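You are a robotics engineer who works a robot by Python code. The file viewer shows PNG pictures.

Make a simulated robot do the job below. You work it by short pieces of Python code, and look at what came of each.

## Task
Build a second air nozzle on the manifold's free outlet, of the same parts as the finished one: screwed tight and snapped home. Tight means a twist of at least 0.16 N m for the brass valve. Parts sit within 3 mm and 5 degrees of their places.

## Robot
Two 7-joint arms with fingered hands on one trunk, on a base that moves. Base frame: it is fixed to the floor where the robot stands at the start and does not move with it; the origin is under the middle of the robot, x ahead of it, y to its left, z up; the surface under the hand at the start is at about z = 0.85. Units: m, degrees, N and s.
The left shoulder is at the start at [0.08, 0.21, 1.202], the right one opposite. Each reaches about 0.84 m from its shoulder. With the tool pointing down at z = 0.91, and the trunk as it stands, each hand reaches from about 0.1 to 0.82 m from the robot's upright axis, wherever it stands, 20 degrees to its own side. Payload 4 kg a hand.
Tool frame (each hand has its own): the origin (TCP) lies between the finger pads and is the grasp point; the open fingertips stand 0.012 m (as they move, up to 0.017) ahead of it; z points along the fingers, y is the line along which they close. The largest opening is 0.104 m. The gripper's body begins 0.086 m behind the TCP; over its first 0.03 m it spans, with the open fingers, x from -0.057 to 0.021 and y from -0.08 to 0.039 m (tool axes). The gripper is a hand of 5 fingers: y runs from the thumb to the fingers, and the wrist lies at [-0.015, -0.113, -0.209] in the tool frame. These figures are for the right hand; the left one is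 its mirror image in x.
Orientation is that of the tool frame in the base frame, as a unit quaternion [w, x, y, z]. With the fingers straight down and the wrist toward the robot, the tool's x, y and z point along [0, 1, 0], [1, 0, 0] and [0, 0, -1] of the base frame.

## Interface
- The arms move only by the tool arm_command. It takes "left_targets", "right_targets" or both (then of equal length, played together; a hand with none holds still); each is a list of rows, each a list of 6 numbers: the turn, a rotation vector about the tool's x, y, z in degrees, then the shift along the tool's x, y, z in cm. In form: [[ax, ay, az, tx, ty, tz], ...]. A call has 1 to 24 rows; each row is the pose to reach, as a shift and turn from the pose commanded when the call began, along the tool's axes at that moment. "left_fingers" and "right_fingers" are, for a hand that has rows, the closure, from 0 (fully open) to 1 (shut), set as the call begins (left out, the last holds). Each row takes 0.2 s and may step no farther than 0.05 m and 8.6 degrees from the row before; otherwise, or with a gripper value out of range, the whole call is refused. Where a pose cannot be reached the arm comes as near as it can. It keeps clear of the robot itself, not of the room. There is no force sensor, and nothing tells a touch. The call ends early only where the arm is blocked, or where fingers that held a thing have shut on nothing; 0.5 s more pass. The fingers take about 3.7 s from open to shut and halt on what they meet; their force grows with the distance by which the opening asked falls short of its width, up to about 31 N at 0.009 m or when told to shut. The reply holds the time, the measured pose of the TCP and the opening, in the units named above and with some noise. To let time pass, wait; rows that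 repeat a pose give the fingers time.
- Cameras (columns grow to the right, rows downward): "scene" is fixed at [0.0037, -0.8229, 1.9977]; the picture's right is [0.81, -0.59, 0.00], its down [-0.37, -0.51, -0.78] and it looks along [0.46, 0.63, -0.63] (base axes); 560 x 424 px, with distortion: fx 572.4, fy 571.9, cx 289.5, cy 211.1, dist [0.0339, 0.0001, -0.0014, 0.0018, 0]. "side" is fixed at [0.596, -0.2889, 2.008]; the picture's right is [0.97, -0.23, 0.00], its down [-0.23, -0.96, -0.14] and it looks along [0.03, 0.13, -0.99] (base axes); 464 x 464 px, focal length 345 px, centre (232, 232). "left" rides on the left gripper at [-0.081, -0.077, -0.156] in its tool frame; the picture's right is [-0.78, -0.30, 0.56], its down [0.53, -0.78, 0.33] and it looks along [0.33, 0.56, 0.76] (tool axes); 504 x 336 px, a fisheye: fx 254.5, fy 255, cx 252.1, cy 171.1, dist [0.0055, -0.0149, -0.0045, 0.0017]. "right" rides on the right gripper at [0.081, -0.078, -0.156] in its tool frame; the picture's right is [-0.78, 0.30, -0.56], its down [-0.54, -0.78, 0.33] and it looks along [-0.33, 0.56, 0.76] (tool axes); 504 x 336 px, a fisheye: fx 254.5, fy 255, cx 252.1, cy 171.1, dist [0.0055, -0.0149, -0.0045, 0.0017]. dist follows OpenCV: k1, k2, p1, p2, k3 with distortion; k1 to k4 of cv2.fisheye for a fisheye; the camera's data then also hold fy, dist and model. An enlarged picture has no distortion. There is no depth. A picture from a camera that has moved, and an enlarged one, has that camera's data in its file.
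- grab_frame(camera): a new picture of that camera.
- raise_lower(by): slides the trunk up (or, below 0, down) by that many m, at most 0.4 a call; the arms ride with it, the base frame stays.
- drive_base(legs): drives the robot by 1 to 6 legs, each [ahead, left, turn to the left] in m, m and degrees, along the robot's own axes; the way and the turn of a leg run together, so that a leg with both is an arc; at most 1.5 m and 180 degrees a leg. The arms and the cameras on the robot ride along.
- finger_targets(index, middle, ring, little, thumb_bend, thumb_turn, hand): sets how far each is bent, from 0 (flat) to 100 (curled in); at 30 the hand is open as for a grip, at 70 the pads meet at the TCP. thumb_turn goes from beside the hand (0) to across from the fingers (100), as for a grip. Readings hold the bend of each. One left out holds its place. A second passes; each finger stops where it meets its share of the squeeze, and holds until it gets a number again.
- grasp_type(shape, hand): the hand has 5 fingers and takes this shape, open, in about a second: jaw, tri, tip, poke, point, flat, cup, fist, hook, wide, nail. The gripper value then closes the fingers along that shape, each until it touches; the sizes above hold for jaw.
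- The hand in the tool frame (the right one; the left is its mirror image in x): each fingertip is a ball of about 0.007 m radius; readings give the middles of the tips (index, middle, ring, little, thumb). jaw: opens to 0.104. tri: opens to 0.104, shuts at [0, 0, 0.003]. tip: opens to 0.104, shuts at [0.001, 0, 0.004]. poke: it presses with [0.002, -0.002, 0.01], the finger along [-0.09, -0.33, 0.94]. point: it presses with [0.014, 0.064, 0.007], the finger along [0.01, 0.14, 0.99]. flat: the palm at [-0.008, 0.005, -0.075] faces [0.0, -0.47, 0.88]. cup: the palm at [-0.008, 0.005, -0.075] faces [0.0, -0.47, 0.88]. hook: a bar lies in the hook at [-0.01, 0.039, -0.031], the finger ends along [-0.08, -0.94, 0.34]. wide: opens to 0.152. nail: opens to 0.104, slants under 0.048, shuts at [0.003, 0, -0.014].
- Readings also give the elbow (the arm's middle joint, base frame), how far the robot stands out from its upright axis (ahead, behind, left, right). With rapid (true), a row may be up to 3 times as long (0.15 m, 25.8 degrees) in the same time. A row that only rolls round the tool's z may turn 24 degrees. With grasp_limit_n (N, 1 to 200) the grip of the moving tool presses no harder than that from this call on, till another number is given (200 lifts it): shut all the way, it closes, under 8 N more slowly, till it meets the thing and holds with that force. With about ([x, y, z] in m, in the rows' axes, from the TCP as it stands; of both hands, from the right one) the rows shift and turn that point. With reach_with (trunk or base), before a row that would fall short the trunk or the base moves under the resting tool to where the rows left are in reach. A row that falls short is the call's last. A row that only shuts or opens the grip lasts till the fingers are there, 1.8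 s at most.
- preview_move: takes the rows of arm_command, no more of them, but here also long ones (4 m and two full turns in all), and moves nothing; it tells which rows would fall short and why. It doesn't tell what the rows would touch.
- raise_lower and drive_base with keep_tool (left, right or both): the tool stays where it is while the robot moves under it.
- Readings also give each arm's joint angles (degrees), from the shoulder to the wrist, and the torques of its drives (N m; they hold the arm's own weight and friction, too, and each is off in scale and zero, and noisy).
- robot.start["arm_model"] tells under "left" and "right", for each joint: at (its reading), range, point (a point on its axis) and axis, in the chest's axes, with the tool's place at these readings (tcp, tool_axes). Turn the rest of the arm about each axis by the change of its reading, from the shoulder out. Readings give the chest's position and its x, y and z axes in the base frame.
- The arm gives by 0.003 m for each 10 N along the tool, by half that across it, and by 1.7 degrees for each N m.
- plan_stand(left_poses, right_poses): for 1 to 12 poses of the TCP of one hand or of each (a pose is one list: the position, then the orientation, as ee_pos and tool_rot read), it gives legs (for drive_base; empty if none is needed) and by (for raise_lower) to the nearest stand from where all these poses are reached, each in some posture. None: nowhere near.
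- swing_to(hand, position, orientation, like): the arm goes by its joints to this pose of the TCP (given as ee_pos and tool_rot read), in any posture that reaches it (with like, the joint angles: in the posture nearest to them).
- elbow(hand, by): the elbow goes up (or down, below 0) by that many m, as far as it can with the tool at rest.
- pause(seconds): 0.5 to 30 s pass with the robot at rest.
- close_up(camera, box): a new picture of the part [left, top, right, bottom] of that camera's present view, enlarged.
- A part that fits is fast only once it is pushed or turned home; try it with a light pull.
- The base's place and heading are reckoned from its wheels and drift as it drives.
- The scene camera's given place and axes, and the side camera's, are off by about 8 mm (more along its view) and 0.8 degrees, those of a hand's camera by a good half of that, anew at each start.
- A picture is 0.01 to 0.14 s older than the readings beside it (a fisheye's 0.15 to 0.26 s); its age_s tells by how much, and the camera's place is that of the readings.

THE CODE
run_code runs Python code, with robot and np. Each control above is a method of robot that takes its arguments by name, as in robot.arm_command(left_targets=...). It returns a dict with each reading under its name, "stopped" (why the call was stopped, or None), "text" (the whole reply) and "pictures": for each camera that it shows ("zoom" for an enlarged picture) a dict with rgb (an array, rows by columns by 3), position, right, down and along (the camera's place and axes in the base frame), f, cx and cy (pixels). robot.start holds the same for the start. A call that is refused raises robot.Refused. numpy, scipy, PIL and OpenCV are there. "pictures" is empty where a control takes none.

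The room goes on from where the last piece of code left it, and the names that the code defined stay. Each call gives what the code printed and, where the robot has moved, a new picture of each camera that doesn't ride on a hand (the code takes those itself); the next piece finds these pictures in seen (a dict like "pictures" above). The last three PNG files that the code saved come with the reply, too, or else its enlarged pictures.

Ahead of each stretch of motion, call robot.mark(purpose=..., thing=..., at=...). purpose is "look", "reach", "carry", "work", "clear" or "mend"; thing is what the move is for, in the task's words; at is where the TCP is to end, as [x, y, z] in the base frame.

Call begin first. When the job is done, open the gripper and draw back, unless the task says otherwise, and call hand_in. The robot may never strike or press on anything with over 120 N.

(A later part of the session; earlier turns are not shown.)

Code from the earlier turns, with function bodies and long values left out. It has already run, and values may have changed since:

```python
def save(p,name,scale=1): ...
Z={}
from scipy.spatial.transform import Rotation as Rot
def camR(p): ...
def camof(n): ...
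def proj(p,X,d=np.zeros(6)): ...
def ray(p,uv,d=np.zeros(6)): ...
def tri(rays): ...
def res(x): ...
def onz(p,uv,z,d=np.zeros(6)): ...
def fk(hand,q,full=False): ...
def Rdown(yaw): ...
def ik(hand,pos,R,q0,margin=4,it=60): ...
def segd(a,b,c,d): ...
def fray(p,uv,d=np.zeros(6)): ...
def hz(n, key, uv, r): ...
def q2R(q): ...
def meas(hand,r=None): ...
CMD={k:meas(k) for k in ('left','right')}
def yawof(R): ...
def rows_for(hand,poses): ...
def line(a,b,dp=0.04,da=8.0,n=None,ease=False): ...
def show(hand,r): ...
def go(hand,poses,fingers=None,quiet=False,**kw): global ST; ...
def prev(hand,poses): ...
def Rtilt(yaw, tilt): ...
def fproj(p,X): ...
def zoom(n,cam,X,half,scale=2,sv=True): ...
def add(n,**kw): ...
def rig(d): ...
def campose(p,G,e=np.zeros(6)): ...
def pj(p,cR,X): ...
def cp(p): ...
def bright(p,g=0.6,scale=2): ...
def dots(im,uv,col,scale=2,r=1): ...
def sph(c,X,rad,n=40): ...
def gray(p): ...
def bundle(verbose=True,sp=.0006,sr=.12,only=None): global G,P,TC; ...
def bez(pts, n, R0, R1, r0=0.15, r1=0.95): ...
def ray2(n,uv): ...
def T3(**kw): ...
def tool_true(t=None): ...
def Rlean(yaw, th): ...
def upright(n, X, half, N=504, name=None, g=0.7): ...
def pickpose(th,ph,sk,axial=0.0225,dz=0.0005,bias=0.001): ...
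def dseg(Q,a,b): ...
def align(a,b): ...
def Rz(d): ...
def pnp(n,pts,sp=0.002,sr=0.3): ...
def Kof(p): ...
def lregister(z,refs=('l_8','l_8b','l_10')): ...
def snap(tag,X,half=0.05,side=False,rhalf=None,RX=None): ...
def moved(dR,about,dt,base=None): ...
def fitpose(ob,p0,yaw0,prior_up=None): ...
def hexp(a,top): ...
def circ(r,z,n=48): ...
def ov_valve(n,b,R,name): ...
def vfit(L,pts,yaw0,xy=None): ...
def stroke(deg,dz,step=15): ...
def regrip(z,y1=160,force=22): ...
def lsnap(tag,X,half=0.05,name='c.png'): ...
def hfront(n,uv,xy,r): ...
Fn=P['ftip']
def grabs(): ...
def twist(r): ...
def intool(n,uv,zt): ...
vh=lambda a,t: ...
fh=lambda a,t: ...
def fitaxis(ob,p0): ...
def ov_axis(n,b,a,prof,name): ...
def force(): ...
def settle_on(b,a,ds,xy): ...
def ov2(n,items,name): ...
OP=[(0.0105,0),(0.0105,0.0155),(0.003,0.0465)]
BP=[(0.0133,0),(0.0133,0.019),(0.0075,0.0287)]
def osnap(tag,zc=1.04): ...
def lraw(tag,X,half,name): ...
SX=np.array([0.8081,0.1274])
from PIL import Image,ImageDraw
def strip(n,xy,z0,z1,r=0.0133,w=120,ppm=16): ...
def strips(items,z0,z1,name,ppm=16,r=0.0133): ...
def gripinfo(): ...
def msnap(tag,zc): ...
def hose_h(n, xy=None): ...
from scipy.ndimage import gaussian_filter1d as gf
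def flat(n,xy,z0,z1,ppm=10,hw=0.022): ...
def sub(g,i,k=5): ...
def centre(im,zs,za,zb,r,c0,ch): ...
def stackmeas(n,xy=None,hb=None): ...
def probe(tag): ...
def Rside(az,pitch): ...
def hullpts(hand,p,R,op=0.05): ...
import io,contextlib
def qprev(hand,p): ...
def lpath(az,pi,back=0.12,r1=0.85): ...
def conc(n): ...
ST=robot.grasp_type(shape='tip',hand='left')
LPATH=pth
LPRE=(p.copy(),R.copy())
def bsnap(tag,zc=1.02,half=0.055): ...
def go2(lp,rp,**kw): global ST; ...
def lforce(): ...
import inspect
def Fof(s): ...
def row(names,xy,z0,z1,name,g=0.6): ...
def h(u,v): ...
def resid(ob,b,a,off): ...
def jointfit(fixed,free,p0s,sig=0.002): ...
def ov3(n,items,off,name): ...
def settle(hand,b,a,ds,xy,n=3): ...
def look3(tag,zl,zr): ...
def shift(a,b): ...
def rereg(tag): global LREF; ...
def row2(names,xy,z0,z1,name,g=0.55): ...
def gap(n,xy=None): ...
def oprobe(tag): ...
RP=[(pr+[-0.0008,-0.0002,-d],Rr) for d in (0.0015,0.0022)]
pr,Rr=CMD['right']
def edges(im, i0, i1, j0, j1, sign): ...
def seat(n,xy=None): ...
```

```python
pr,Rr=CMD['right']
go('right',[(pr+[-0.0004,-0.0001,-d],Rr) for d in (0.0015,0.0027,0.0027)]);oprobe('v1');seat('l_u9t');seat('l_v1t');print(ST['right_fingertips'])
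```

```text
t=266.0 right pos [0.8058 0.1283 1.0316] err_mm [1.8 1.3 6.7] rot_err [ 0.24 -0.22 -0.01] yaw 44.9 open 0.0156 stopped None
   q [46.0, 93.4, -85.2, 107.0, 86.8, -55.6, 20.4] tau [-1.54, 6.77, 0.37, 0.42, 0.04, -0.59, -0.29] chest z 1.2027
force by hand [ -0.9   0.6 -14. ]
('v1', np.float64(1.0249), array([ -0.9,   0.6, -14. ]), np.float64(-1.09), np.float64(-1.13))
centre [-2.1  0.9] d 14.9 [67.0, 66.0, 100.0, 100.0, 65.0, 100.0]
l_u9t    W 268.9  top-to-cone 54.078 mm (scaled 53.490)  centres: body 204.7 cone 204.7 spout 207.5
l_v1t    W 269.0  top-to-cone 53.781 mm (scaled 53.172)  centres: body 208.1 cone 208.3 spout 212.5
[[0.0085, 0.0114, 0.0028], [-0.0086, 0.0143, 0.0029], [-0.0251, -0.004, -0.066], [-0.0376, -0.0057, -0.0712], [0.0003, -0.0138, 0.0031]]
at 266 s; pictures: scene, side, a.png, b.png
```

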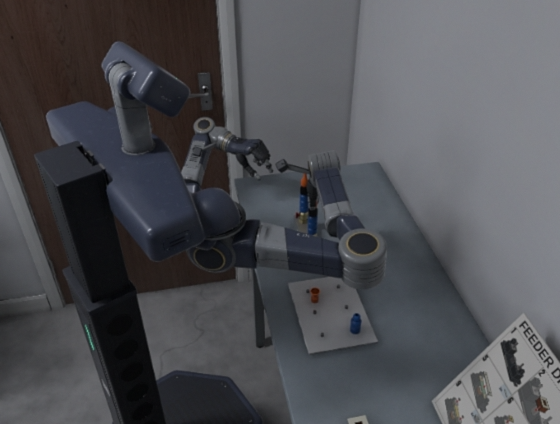

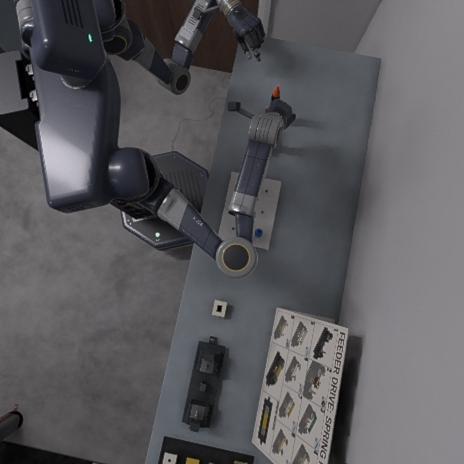

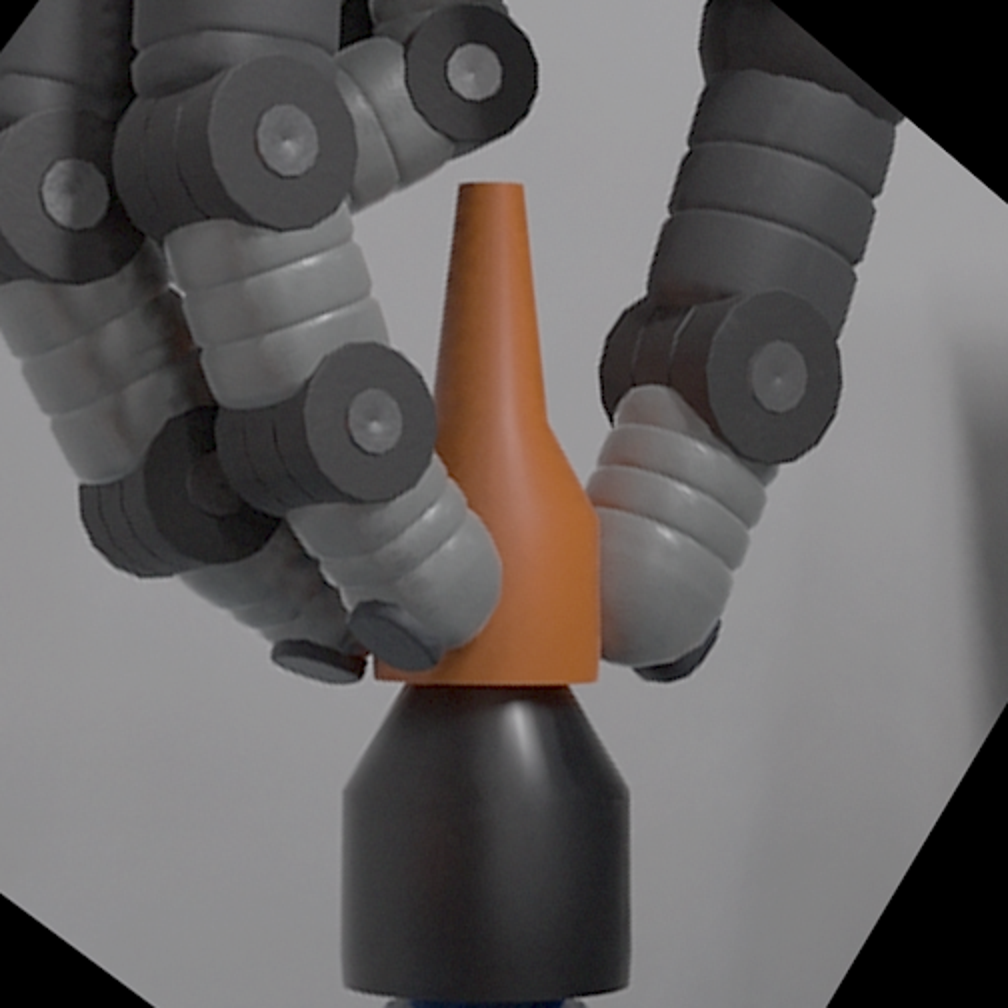

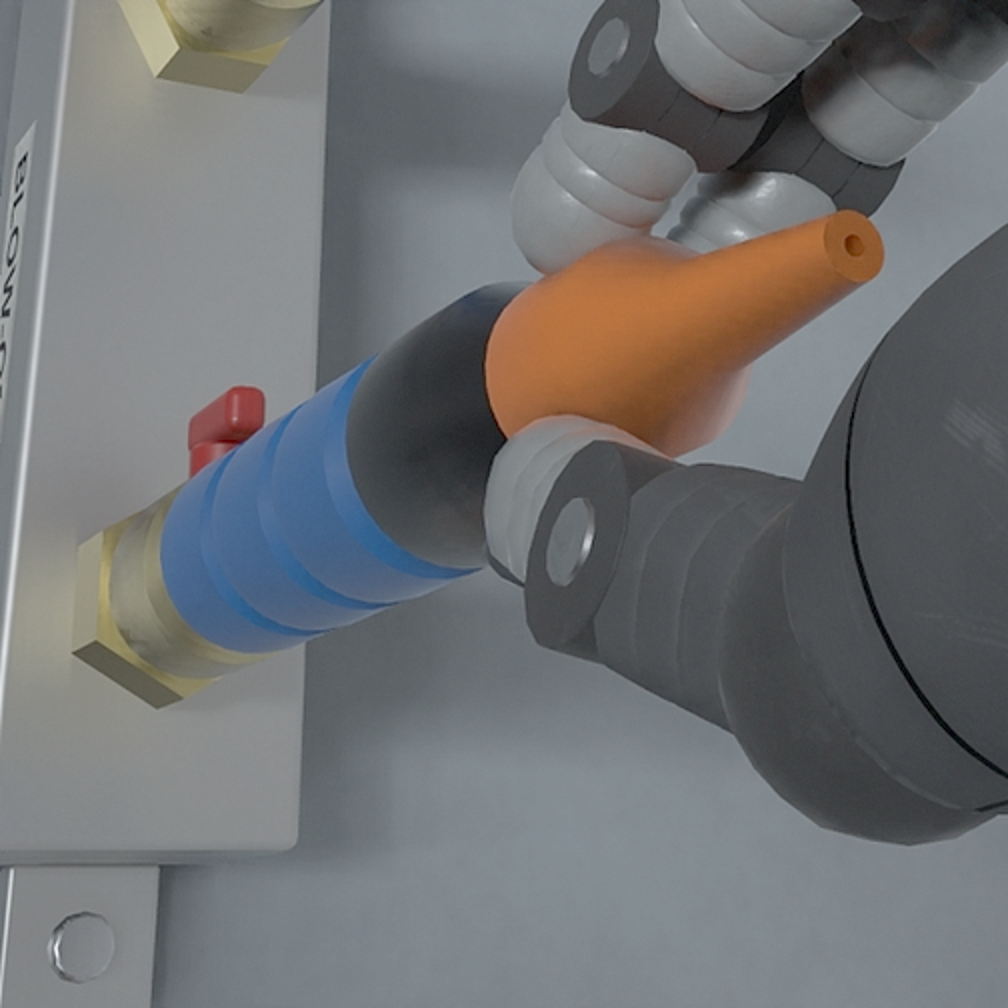

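```python
print([(n,round(hose_h('l_'+n+'v')[1]-29,2)) for n in ('m3','m5','m6','n2','n3','n4','p2','q3','q4','q5')])
pr,Rr=CMD['right'];RG=(np.array([0.8062,0.1277,1.0325]),Rdown(45))
rv=Rot.from_matrix(RG[1]@Rr.T).as_rotvec();p1=pr+[0.0008,0.0004,0.0065]
RP=[(pr+[0.0004,0.0002,0.003],Rr),(pr+[0.0007,0.0003,0.0055],Rr),(p1,Rr),(p1,Rr)]+[(p1+(RG[0]-p1)*k,Rot.from_rotvec(rv*k).as_matrix()@Rr) for k in np.linspace(0.1,1,10)]
LG=(np.array([0.8072,0.1309,1.0025]),LPRE[1])
LP=LPATH[:16]+[(LPRE[0]+(LG[0]-LPRE[0])*k,LPRE[1]) for k in (0.05,0.35,0.65,0.9,1,1)]
RP+=[RG]*(len(LP)-len(RP))
r=robot.preview_move(left_targets=rows_for('left',LP),right_targets=rows_for('right',RP));print(len(LP),r['text'])
```

```text
[('m3', np.float64(3.8)), ('m5', np.float64(1.13)), ('m6', np.float64(3.07)), ('n2', np.float64(0.98)), ('n3', np.float64(-0.05)), ('n4', np.float64(0.03)), ('p2', np.float64(2.99)), ('q3', np.float64(0.71)), ('q4', np.float64(-0.03)), ('q5', np.float64(-0.03))]
22 every row is in reach
left fingertips at the last pose, as now bent (base frame): [[0.829, 0.151, 1.003], [0.768, 0.161, 0.999], [0.759, 0.165, 0.984], [0.753, 0.169, 0.974], [0.788, 0.107, 1.003]]
right fingertips at the last pose, as now bent (base frame): [[0.808, 0.142, 1.029], [0.822, 0.131, 1.029], [0.821, 0.107, 1.098], [0.829, 0.098, 1.103], [0.796, 0.118, 1.029]]
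at 266 s; pictures: scene, side
```

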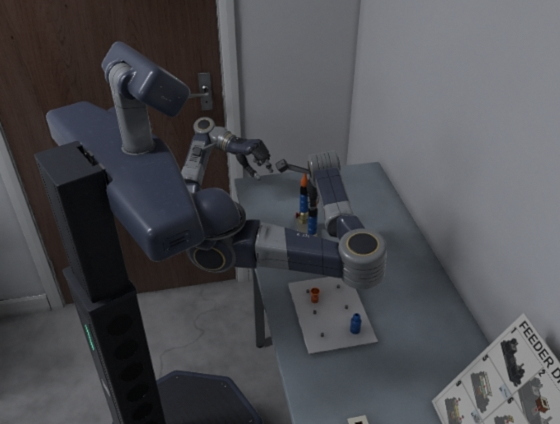

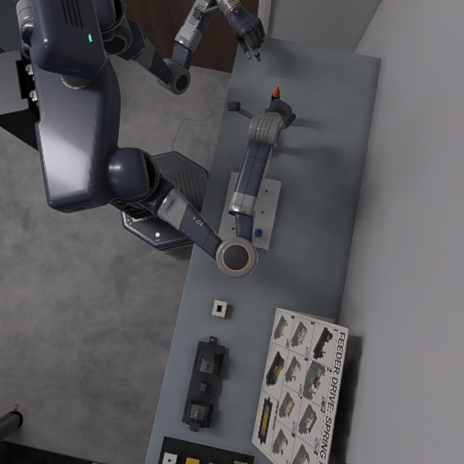

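```python
robot.mark(purpose='mend',thing='orange tip that missed its click: steady the black adapter',at=[float(v) for v in LG[0]])
go2(LP,RP,right_fingers=0.74)
force();TAUL=np.array(ST['left_joint torques']);look3('w1',1.025,1.02);print(ST['right_fingertips'],ST['left_fingertips'])
```

```text
t=271.3 left pos [0.8081 0.1324 1.0033] err_mm [0.9 1.5 0.8] rot_err [ 0.26 -0.54 -0.19] yaw 47.8 open 0.047 stopped None
   q [-20.3, -0.9, -33.5, 108.0, 109.2, 52.5, -29.5] tau [-0.75, 3.43, 0.8, 7.2, -0.88, -0.38, -0.19] chest z 1.2017
t=271.3 right pos [0.8069 0.1273 1.0325] err_mm [ 0.7 -0.4  0. ] rot_err [-0.04 -0.11  0.08] yaw 45.1 open 0.0272 stopped None
   q [43.7, 96.5, -85.7, 108.1, 83.2, -57.5, 23.8] tau [-0.68, 9.23, 5.57, -0.31, -0.29, 0.97, -0.08] chest z 1.2017
force by hand [-0.5 -0.7  0.7]
[[0.0095, 0.0196, 0.0042], [-0.0089, 0.02, 0.0045], [-0.0251, -0.0065, -0.0555], [-0.0359, -0.0077, -0.062], [-0.0001, -0.0212, 0.0031]] [[0.0002, 0.0295, 0.0046], [0.0096, -0.0035, -0.047], [0.0244, -0.0073, -0.0551], [0.0364, -0.008, -0.0624], [0.0, -0.0313, 0.0028]]
at 271 s; pictures: scene, side, a.png, b.png, c.png
```

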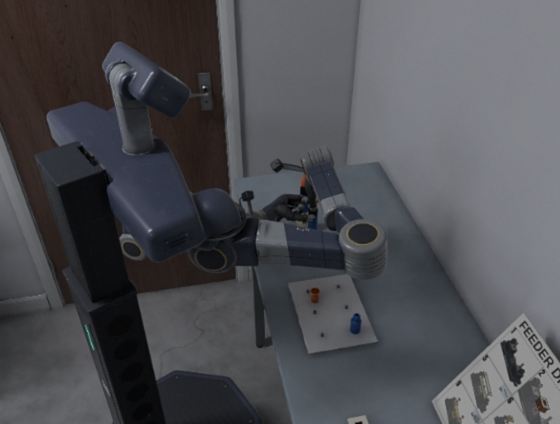

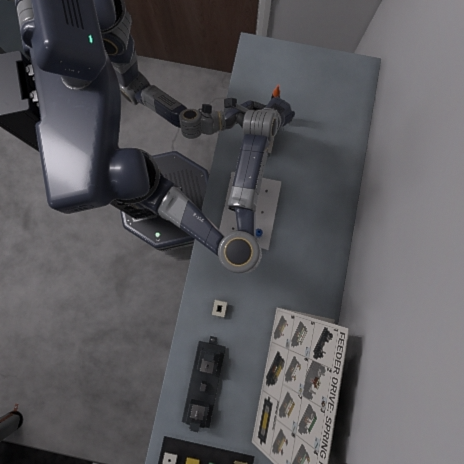

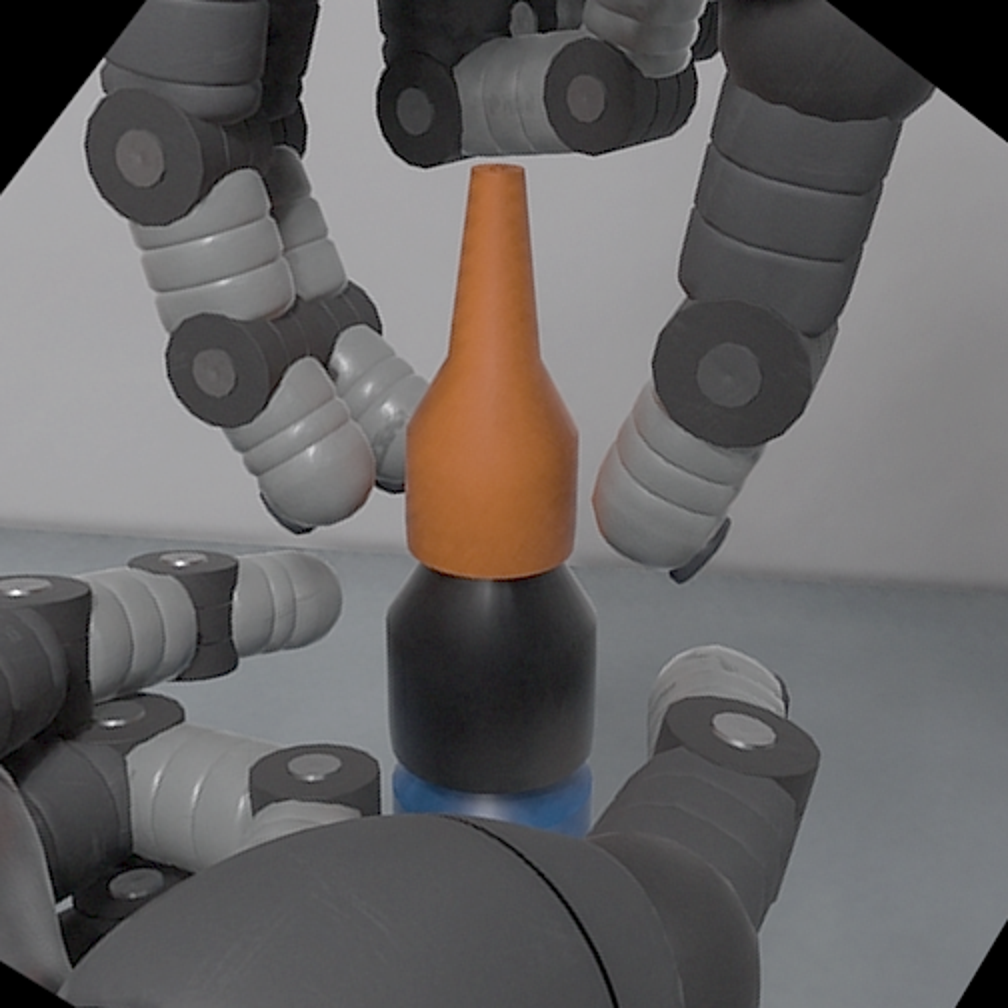

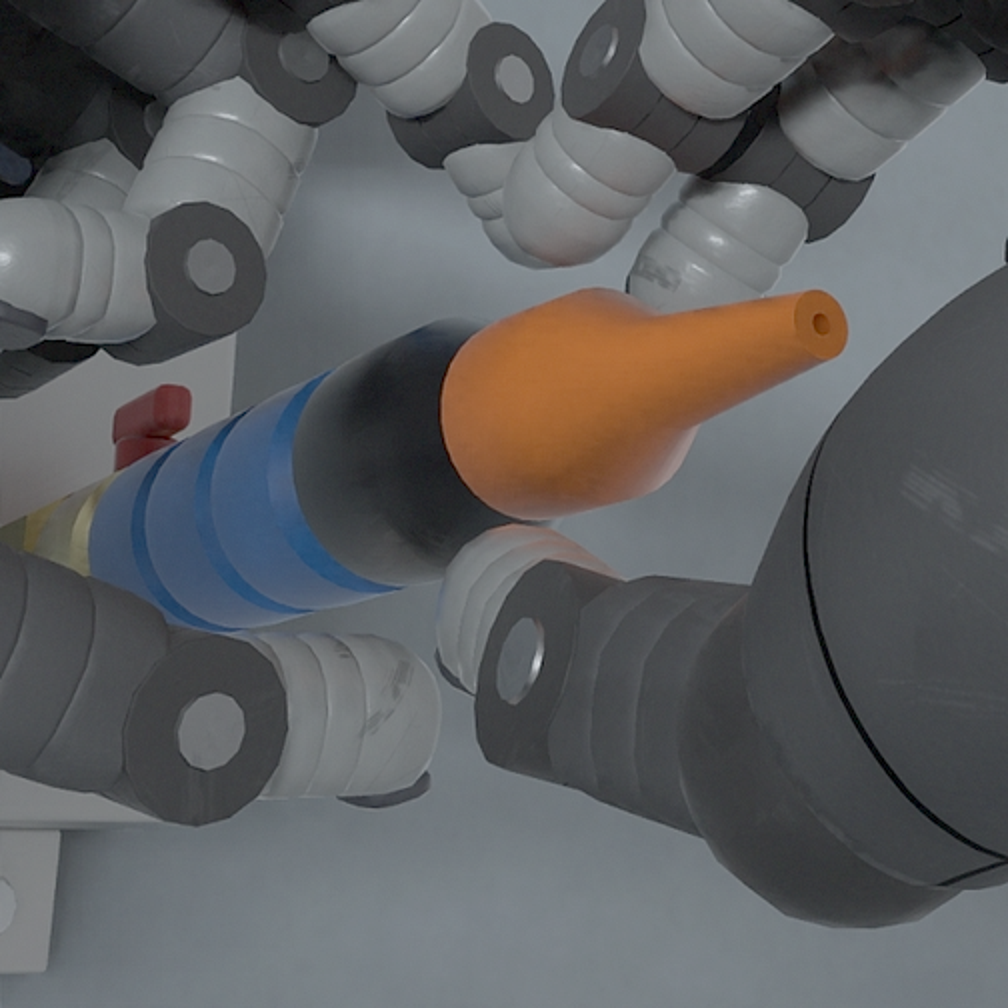

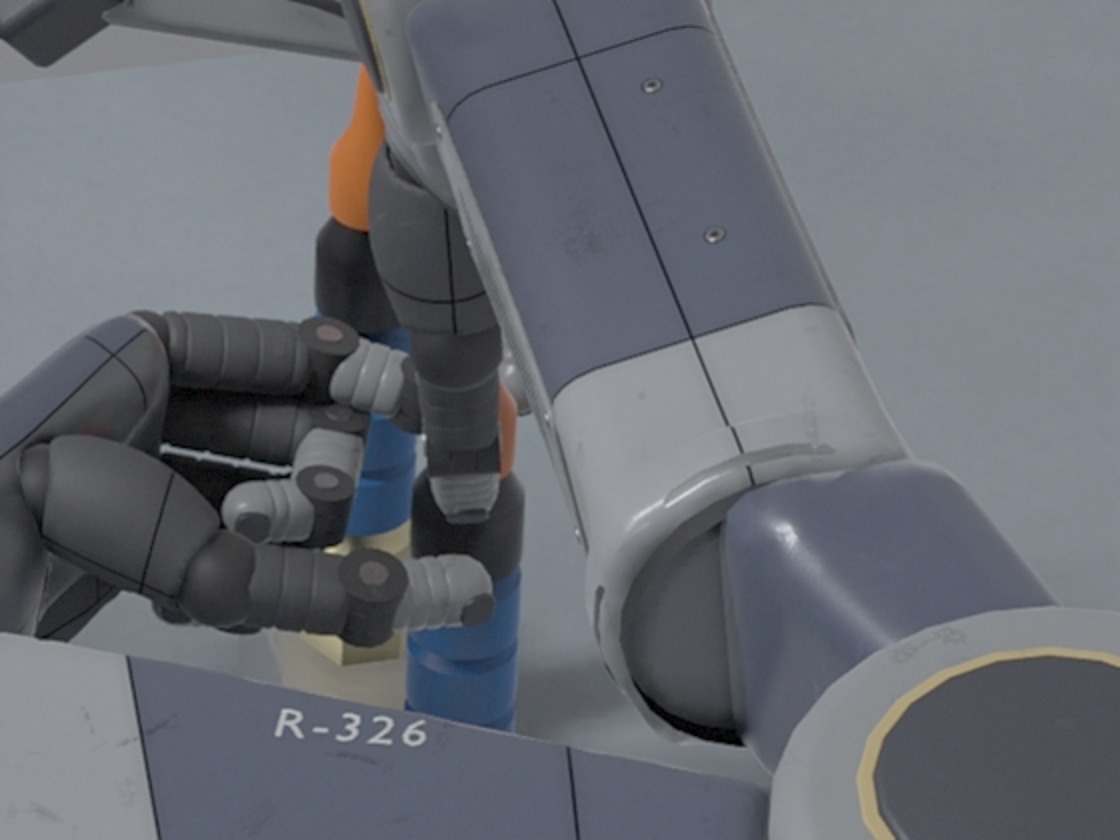

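```python
with contextlib.redirect_stdout(io.StringIO()):
    zoom('l_w1z','left',np.r_[SX,1.012],0.036,sv=False);upright('l_w1z',np.r_[SX,1.012],0.033)
go2([CMD['left']],[CMD['right']],left_fingers=1.0,right_fingers=1.0,grasp_limit_n=14)
force();lforce();gripinfo();look3('w2',1.025,1.02);print(ST['right_fingertips'],ST['left_fingertips'])
```

```text
t=273.2 left pos [0.8082 0.1326 1.0028] err_mm [1.  1.7 0.3] rot_err [-0.18 -0.11 -0.05] yaw 48.0 open 0.0195 stopped None
   q [-20.4, -0.8, -33.5, 108.0, 109.5, 52.8, -29.3] tau [-1.14, 3.17, 0.49, 6.84, -0.83, -0.44, -0.21] chest z 1.2017
t=273.2 right pos [0.807  0.1274 1.0321] err_mm [ 0.8 -0.3 -0.4] rot_err [-0.04 -0.11  0.08] yaw 45.1 open 0.0143 stopped None
   q [43.7, 96.5, -85.7, 108.2, 83.2, -57.5, 23.7] tau [-0.74, 9.25, 5.88, -0.45, -0.3, 1.01, -0.07] chest z 1.2017
force by hand [-0.5 -0.7  1.3]
force by left [-0.6 -0.4 -0.4]
centre [0.8 0.3] d 15.1 [65.0, 66.0, 100.0, 100.0, 64.0, 100.0]
[[0.0092, 0.0129, 0.0039], [-0.0091, 0.0117, 0.0033], [-0.0245, -0.0068, -0.0632], [-0.0359, -0.007, -0.0674], [-0.0004, -0.0148, 0.0015]] [[0.0002, 0.0152, 0.0038], [0.0082, -0.004, -0.0515], [0.0254, -0.0061, -0.0596], [0.0358, -0.0081, -0.0646], [-0.0003, -0.0215, 0.0024]]
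at 273 s; pictures: scene, side, a.png, b.png, c.png
```

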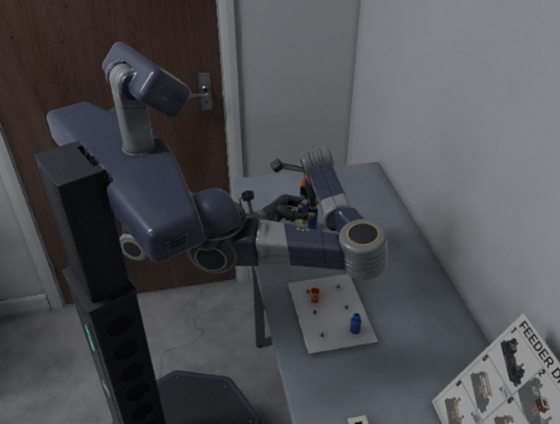

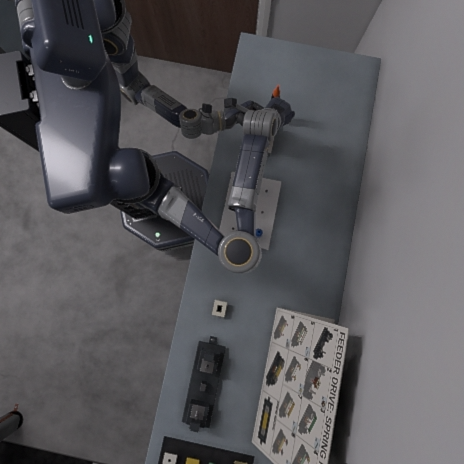

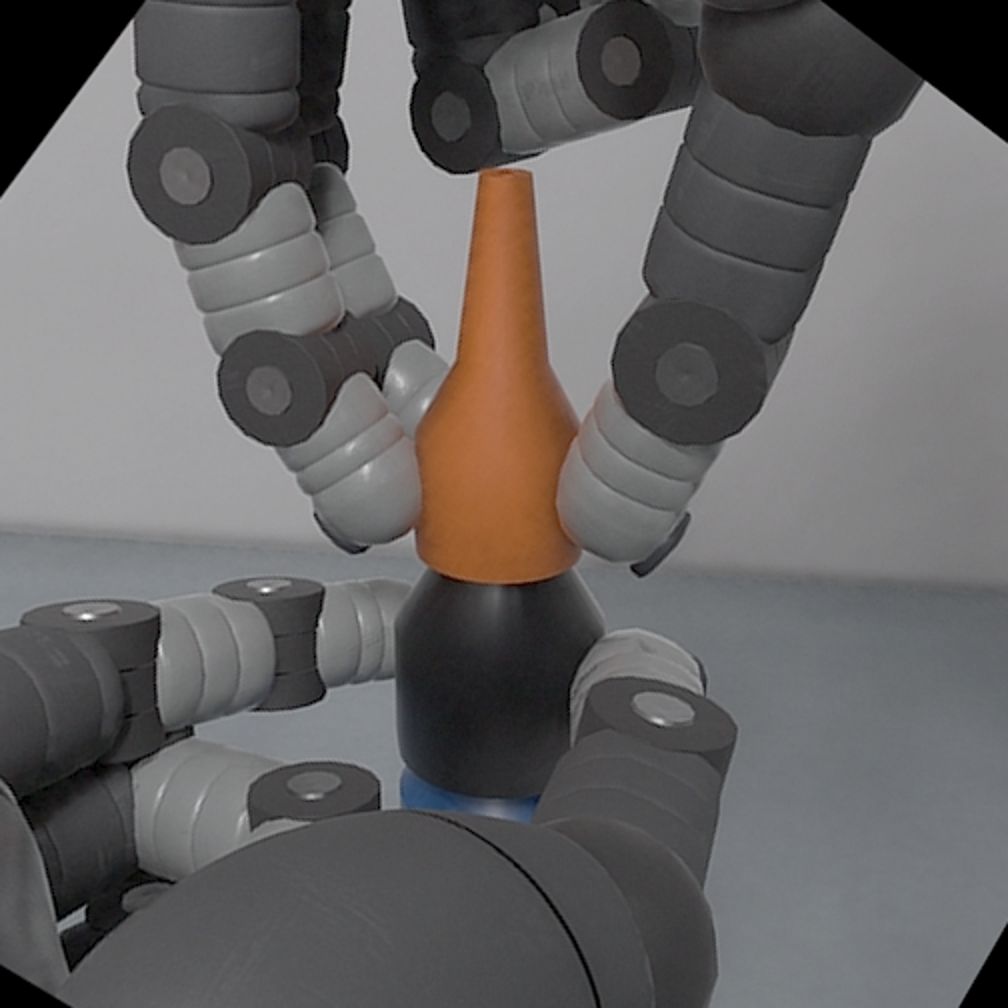

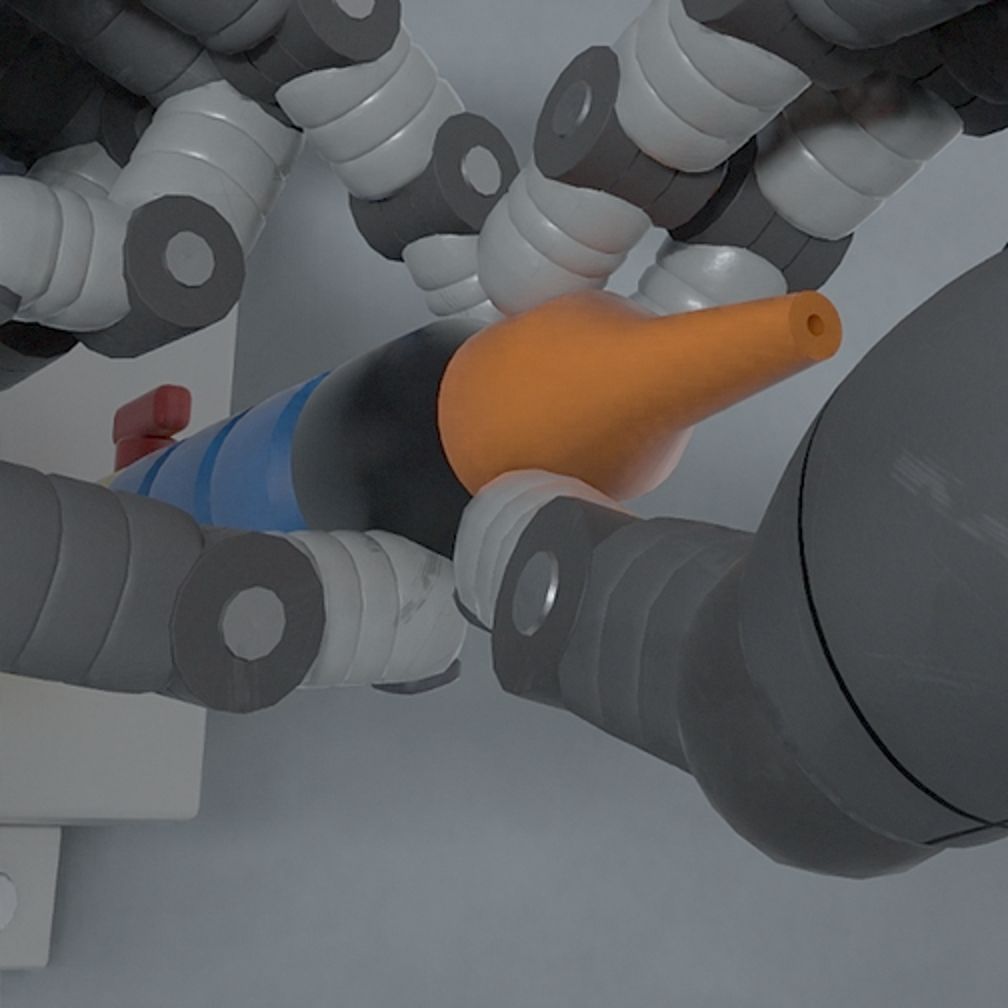

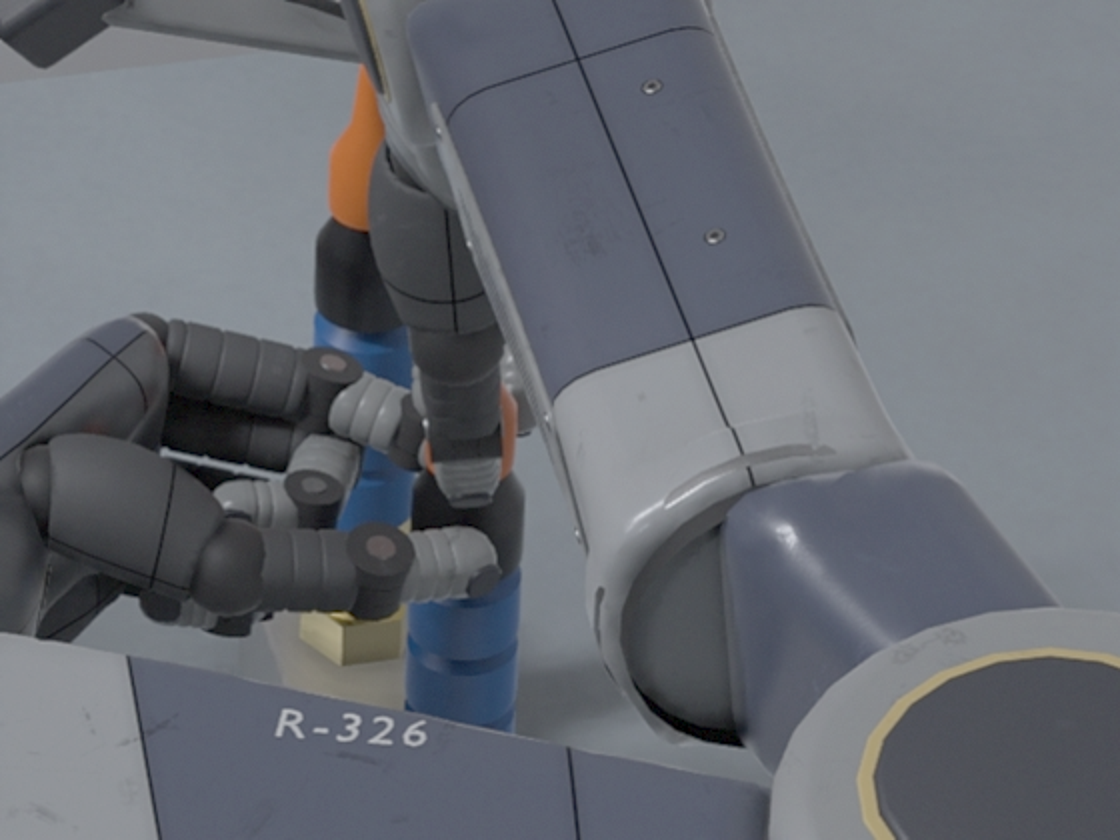

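```python
pl,Rl=CMD['left'];pr,Rr=CMD['right'];PL0=pl.copy();PR0=pr.copy()
LP=[(pl-[0,0,d],Rl) for d in (0.003,0.006,0.0065,0.0065,0.004,0.0015,0.0015)]
RP=[(pr+[0.0012*k,0.0012*k,u],Rr) for k,u in ((0.3,0.0015),(0.9,0.005),(1,0.009),(0.7,0.013),(0,0.016),(0,0.017),(0,0.017))]
robot.mark(purpose='mend',thing='orange tip that missed its click: lift it clear',at=[float(v) for v in RP[-1][0]])
go2(LP,RP)
force();lforce();gripinfo();look3('w3',1.033,1.028);print(ST['right_fingertips'],ST['left_fingertips'])
```

```text
t=275.0 left pos [0.8052 0.1325 1.0037] err_mm [-2.   1.6  2.7] rot_err [-0.21 -0.19 -0.08] yaw 47.9 open 0.02 stopped None
   q [-20.4, -0.9, -33.5, 107.6, 108.9, 52.7, -28.7] tau [-1.78, 2.65, -0.04, 5.63, -0.45, -0.17, -0.27] chest z 1.2017
t=275.0 right pos [0.8087 0.1279 1.0477] err_mm [ 2.5  0.2 -1.8] rot_err [-0.09 -0.21  0.08] yaw 45.1 open 0.0143 stopped None
   q [43.8, 98.4, -83.7, 107.6, 86.0, -58.7, 23.1] tau [-0.7, 8.84, 5.5, -0.32, -0.36, 1.03, -0.09] chest z 1.2017
force by hand [ 0.2 -0.2 -0.2]
force by left [-1.4 -0.7 -2.5]
centre [0.8 0.3] d 15.2 [65.0, 66.0, 100.0, 100.0, 63.0, 100.0]
[[0.0092, 0.0129, 0.0039], [-0.0081, 0.0126, 0.0039], [-0.025, -0.0045, -0.0658], [-0.0373, -0.006, -0.0706], [-0.0004, -0.0148, 0.0015]] [[-0.0014, 0.0154, 0.0042], [0.0072, -0.0017, -0.0587], [0.0246, -0.0035, -0.0659], [0.0365, -0.0051, -0.07], [-0.0013, -0.0205, 0.0033]]
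at 275 s; pictures: scene, side, a.png, b.png, c.png
```

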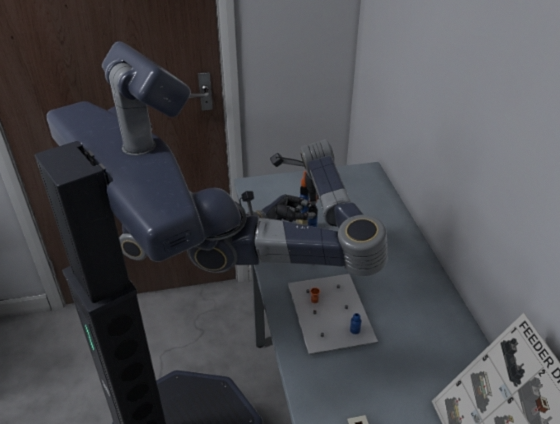

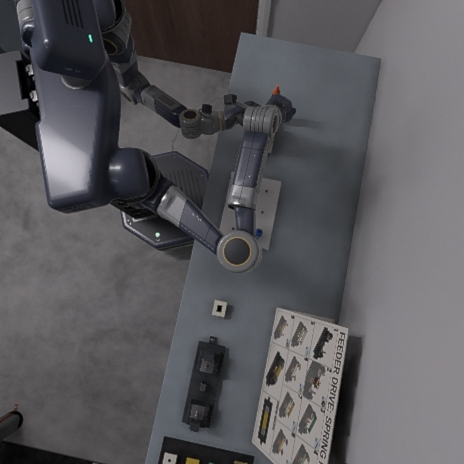

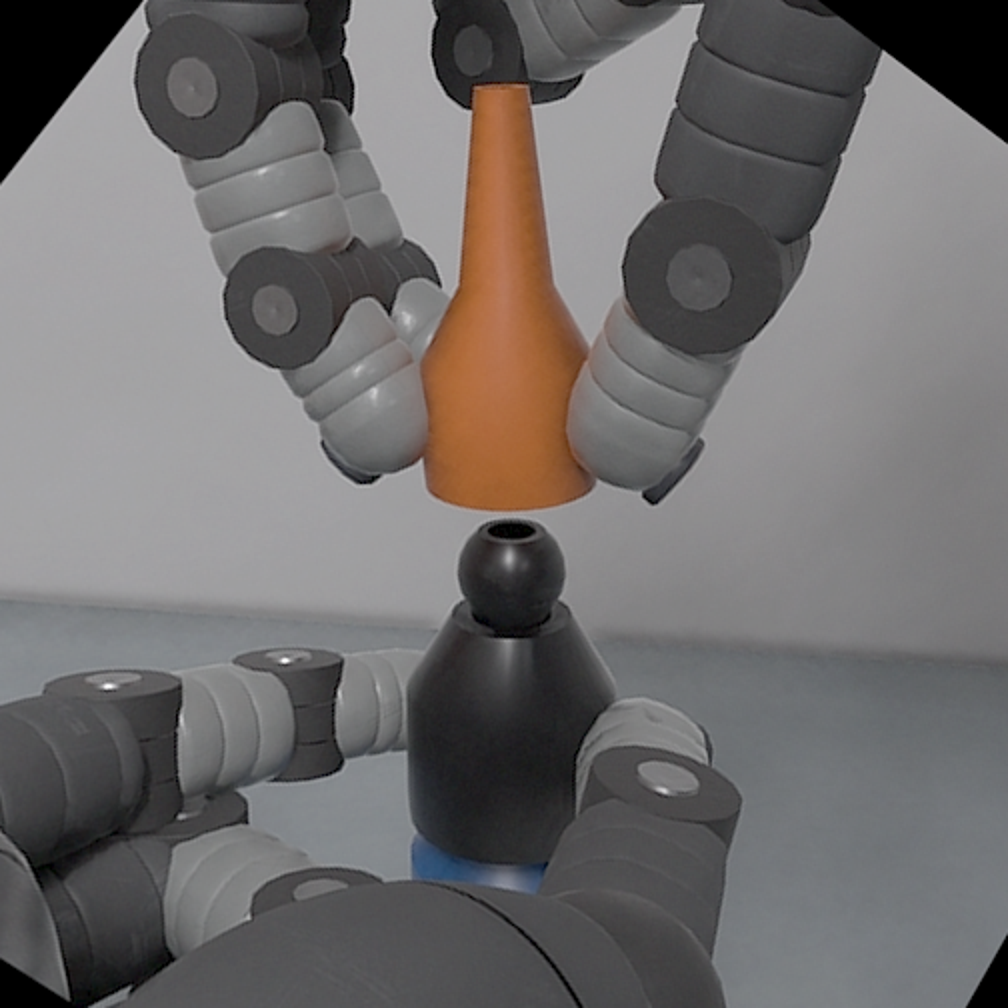

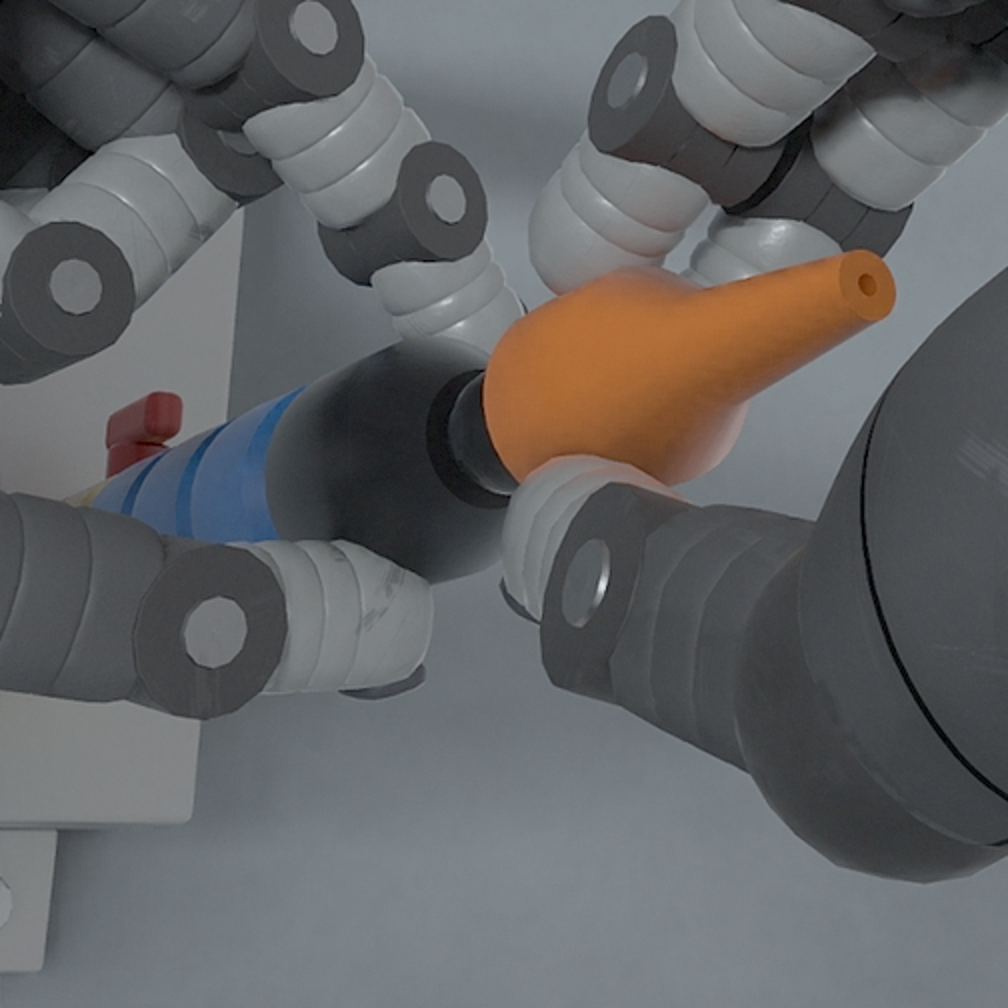

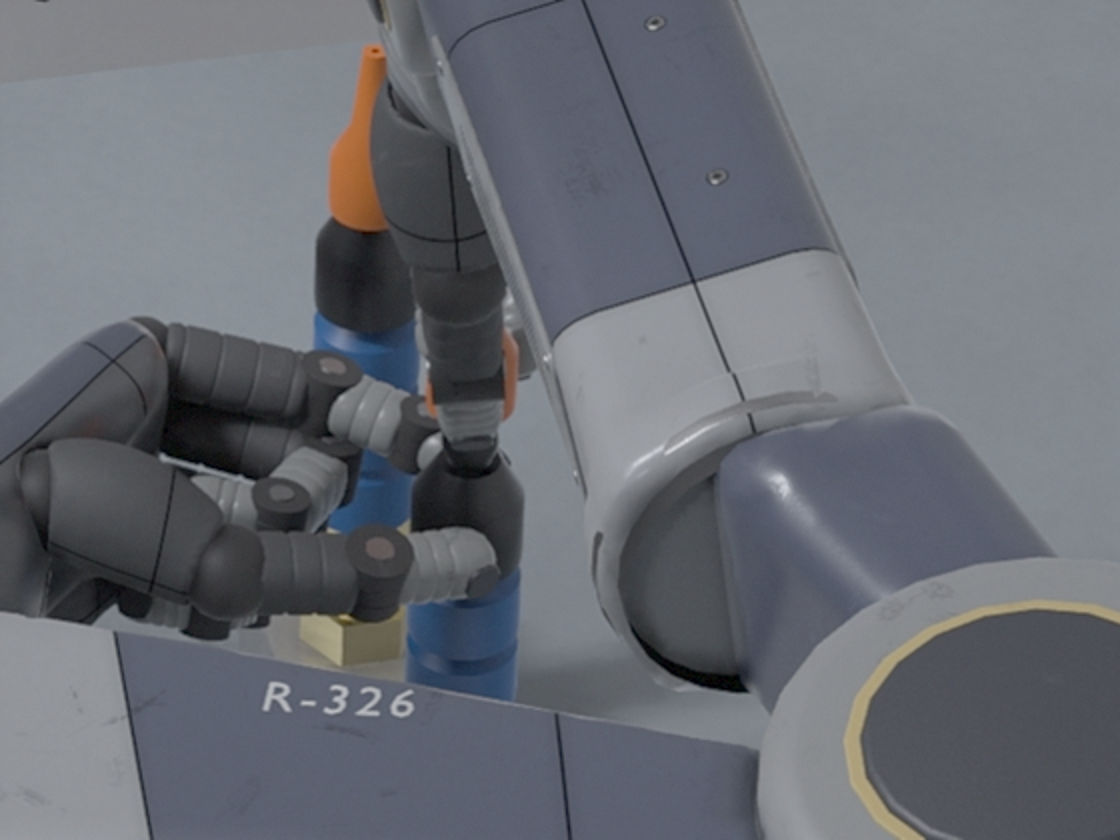

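```python
obB=[('l_w3u','pt',0.0398,[(512,531)]),('l_w3u','sil',0.0133,[(407,712),(408.5,760),(410,805)]),('l_w3u','sph',(0.0066,0.0347),[(458,572),(565.5,572)]),
     ('l_w3u','c',(0.0075,0.0287),[(452,613),(571,614),(511,638)]),('l_w3u','c',(0.0133,0.0),[(430,842),(480,862),(530,864)]),
     ('r_w3','c',(0.0075,0.0287),[(427,437),(448,382),(497,508),(448,487)]),('r_w3','c',(0.0133,0.019),[(430,336),(455,579)]),
     ('r_w3','c',(0.0133,0.0),[(265,482),(279,422),(274,530)]),('r_w3','sil',0.0133,[(350,363)]),
     ('sc_w3','sil',0.0133,[(413,510),(524,510),(522,555)])]
obO=[('l_w3u','pt',0.0465,[(500.5,87)]),('l_w3u','sil',0.0105,[(424,465),(426,487),(595.5,484)]),('l_w3u','c',(0.0105,0.0),[(450,505),(510,511),(570,502)]),
     ('r_w3','pt',0.0465,[(867,286)]),('r_w3','c',(0.0105,0.0),[(482,405),(496,346),(501,463),(535,310)]),('r_w3','c',(0.0105,0.0155),[(645,266),(738,437)]),
     ('sc_w3','sil',0.0105,[(427,400),(517,395),(519,355)])]
((bO,aO),),off=jointfit([(obB,np.r_[SX,0.9905])],[obO],[np.r_[SX,1.034]])
items=[(np.r_[SX,0.9905],np.array([0,0,1.]),BP+[(0.0042,0.0398)],'red'),(bO,aO,OP,'cyan')]
ov3('r_w3',items,off,'b.png');ov3('l_w3u',items,off,'a.png');print(CMD['right'])
```

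```text
base [0.8079 0.1275 1.0367] off [-0.16  0.07] tilt [-0.23  1.55]
{'l_w3u': array([-0. ,  1. ,  0.9]), 'r_w3': array([-0.1, -1.8,  2.1]), 'sc_w3': array([ 0.3, -1. , -0. ])} rms 0.63
(array([0.8062, 0.1277, 1.0495]), array([[-0.7071,  0.7071,  0.    ],
       [ 0.7071,  0.7071,  0.    ],
       [ 0.    ,  0.    , -1.    ]]))
at 275 s; pictures: b.png, a.png
```

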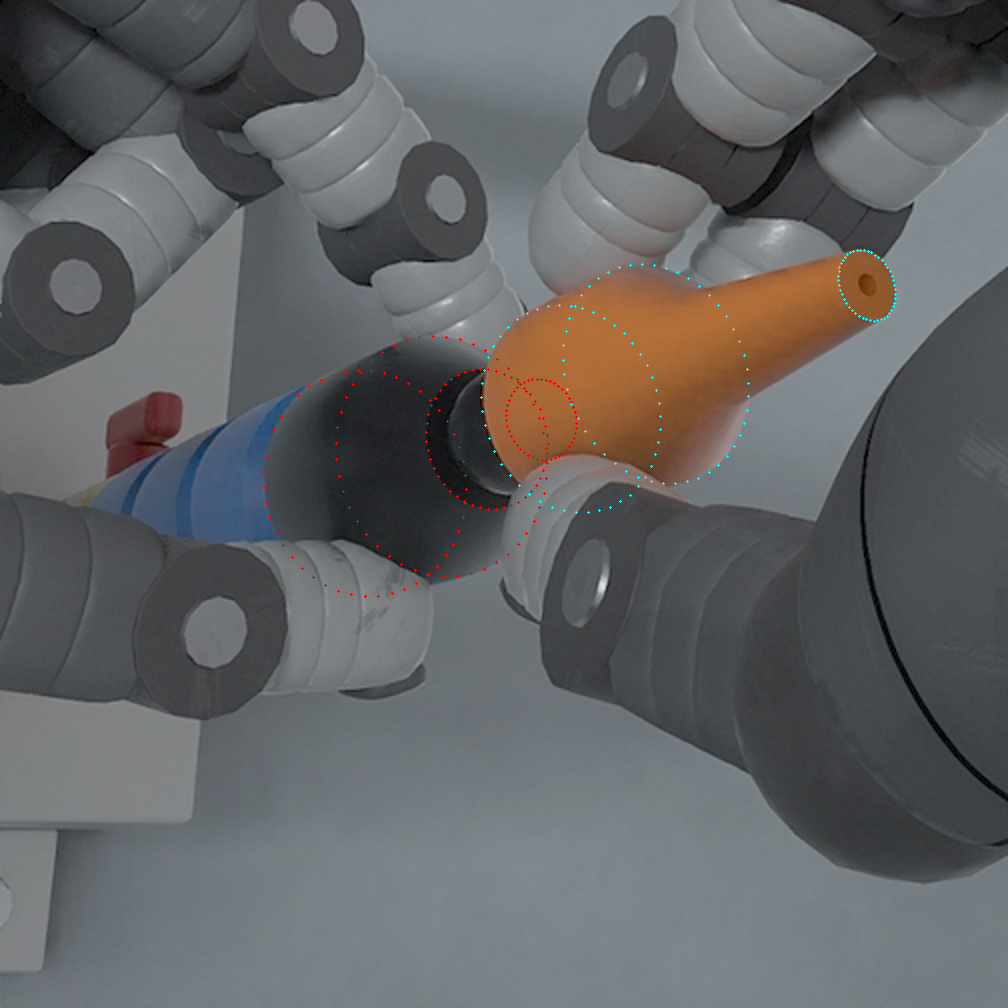

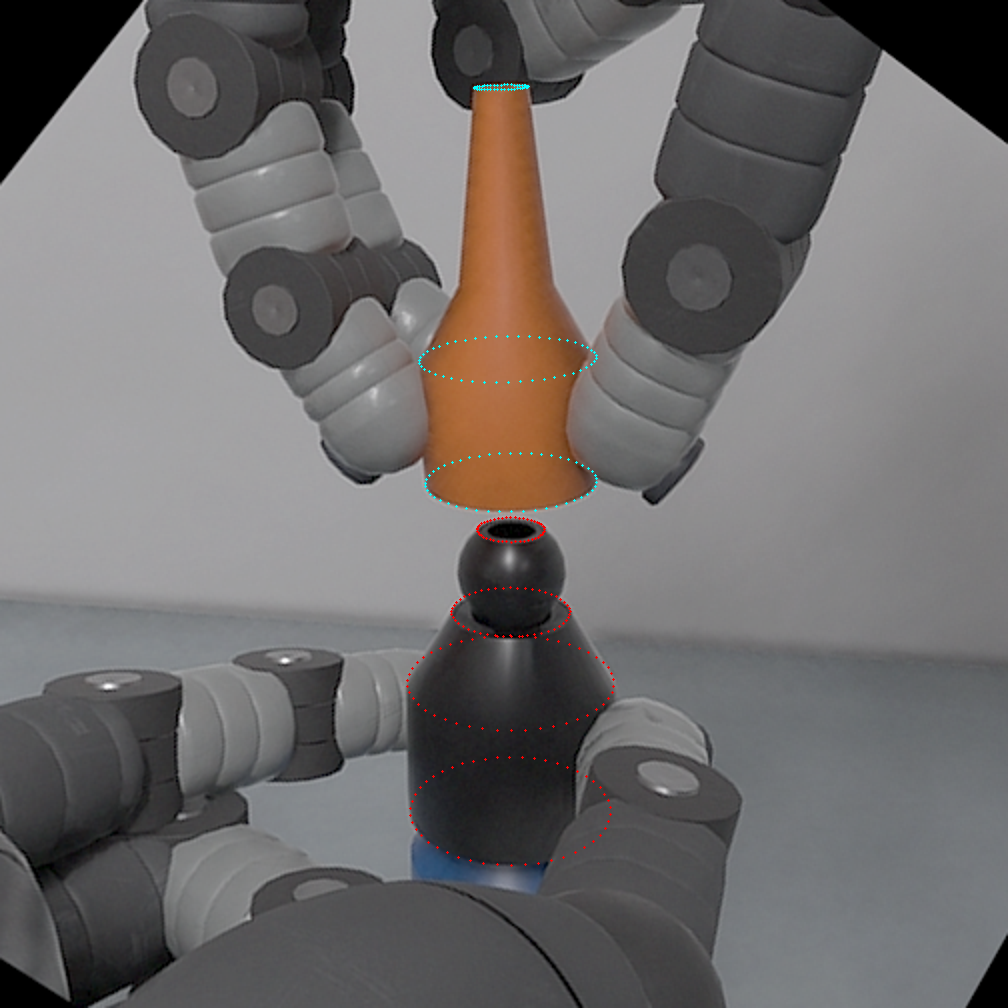

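```python
a_=aO.copy();a_[:2]*=0.7;a_/=np.linalg.norm(a_)
RP=settle('right',bO,a_,[0.003,0.0148,0.0265,0.0245,0.0235],SX,n=1)
RP=[(p+np.array([-0.001,-0.0008,0])*k,R) for (p,R),k in zip(RP,(0,0.4,1.6,1.3,1.1))]
robot.mark(purpose='work',thing='press the orange tip home on the adapter',at=[float(v) for v in RP[-1][0]])
go('right',RP,fingers=1.0,grasp_limit_n=16)
force();lforce();gripinfo();look3('w4',1.025,1.02);print(ST['right_fingertips'])
def gapview(tag,refs=('w1',),name='c.png'):
    with contextlib.redirect_stdout(io.StringIO()):
        zoom('l_%sz'%tag,'left',np.r_[SX,1.012],0.036,sv=False);upright('l_%sz'%tag,np.r_[SX,1.012],0.033)
    Image.fromarray(np.hstack([np.array(bright(Z['l_%szu'%t],0.5))[:,250:750] for t in list(refs)+[tag]])).save(name)
gapview('w4')
```

```text
t=276.3 right pos [0.8062 0.1274 1.0287] err_mm [0.9 0.9 2.7] rot_err [ 0.36 -0.26  0.07] yaw 45.1 open 0.0145 stopped None
   q [45.0, 96.6, -86.5, 108.4, 84.1, -55.2, 23.1] tau [-0.87, 7.99, 2.73, 0.47, 0.01, 0.0, -0.18] chest z 1.1982
force by hand [-1.4 -1.  -6.7]
force by left [-1.6 -0.5 -3. ]
centre [1.7 1.6] d 14.7 [65.0, 67.0, 100.0, 100.0, 64.0, 100.0]
[[0.01, 0.0137, 0.0036], [-0.0094, 0.0112, 0.0033], [-0.025, -0.0045, -0.0658], [-0.0373, -0.006, -0.0706], [-0.001, -0.0129, 0.0011]]
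at 276 s; pictures: scene, side, a.png, b.png, c.png
```

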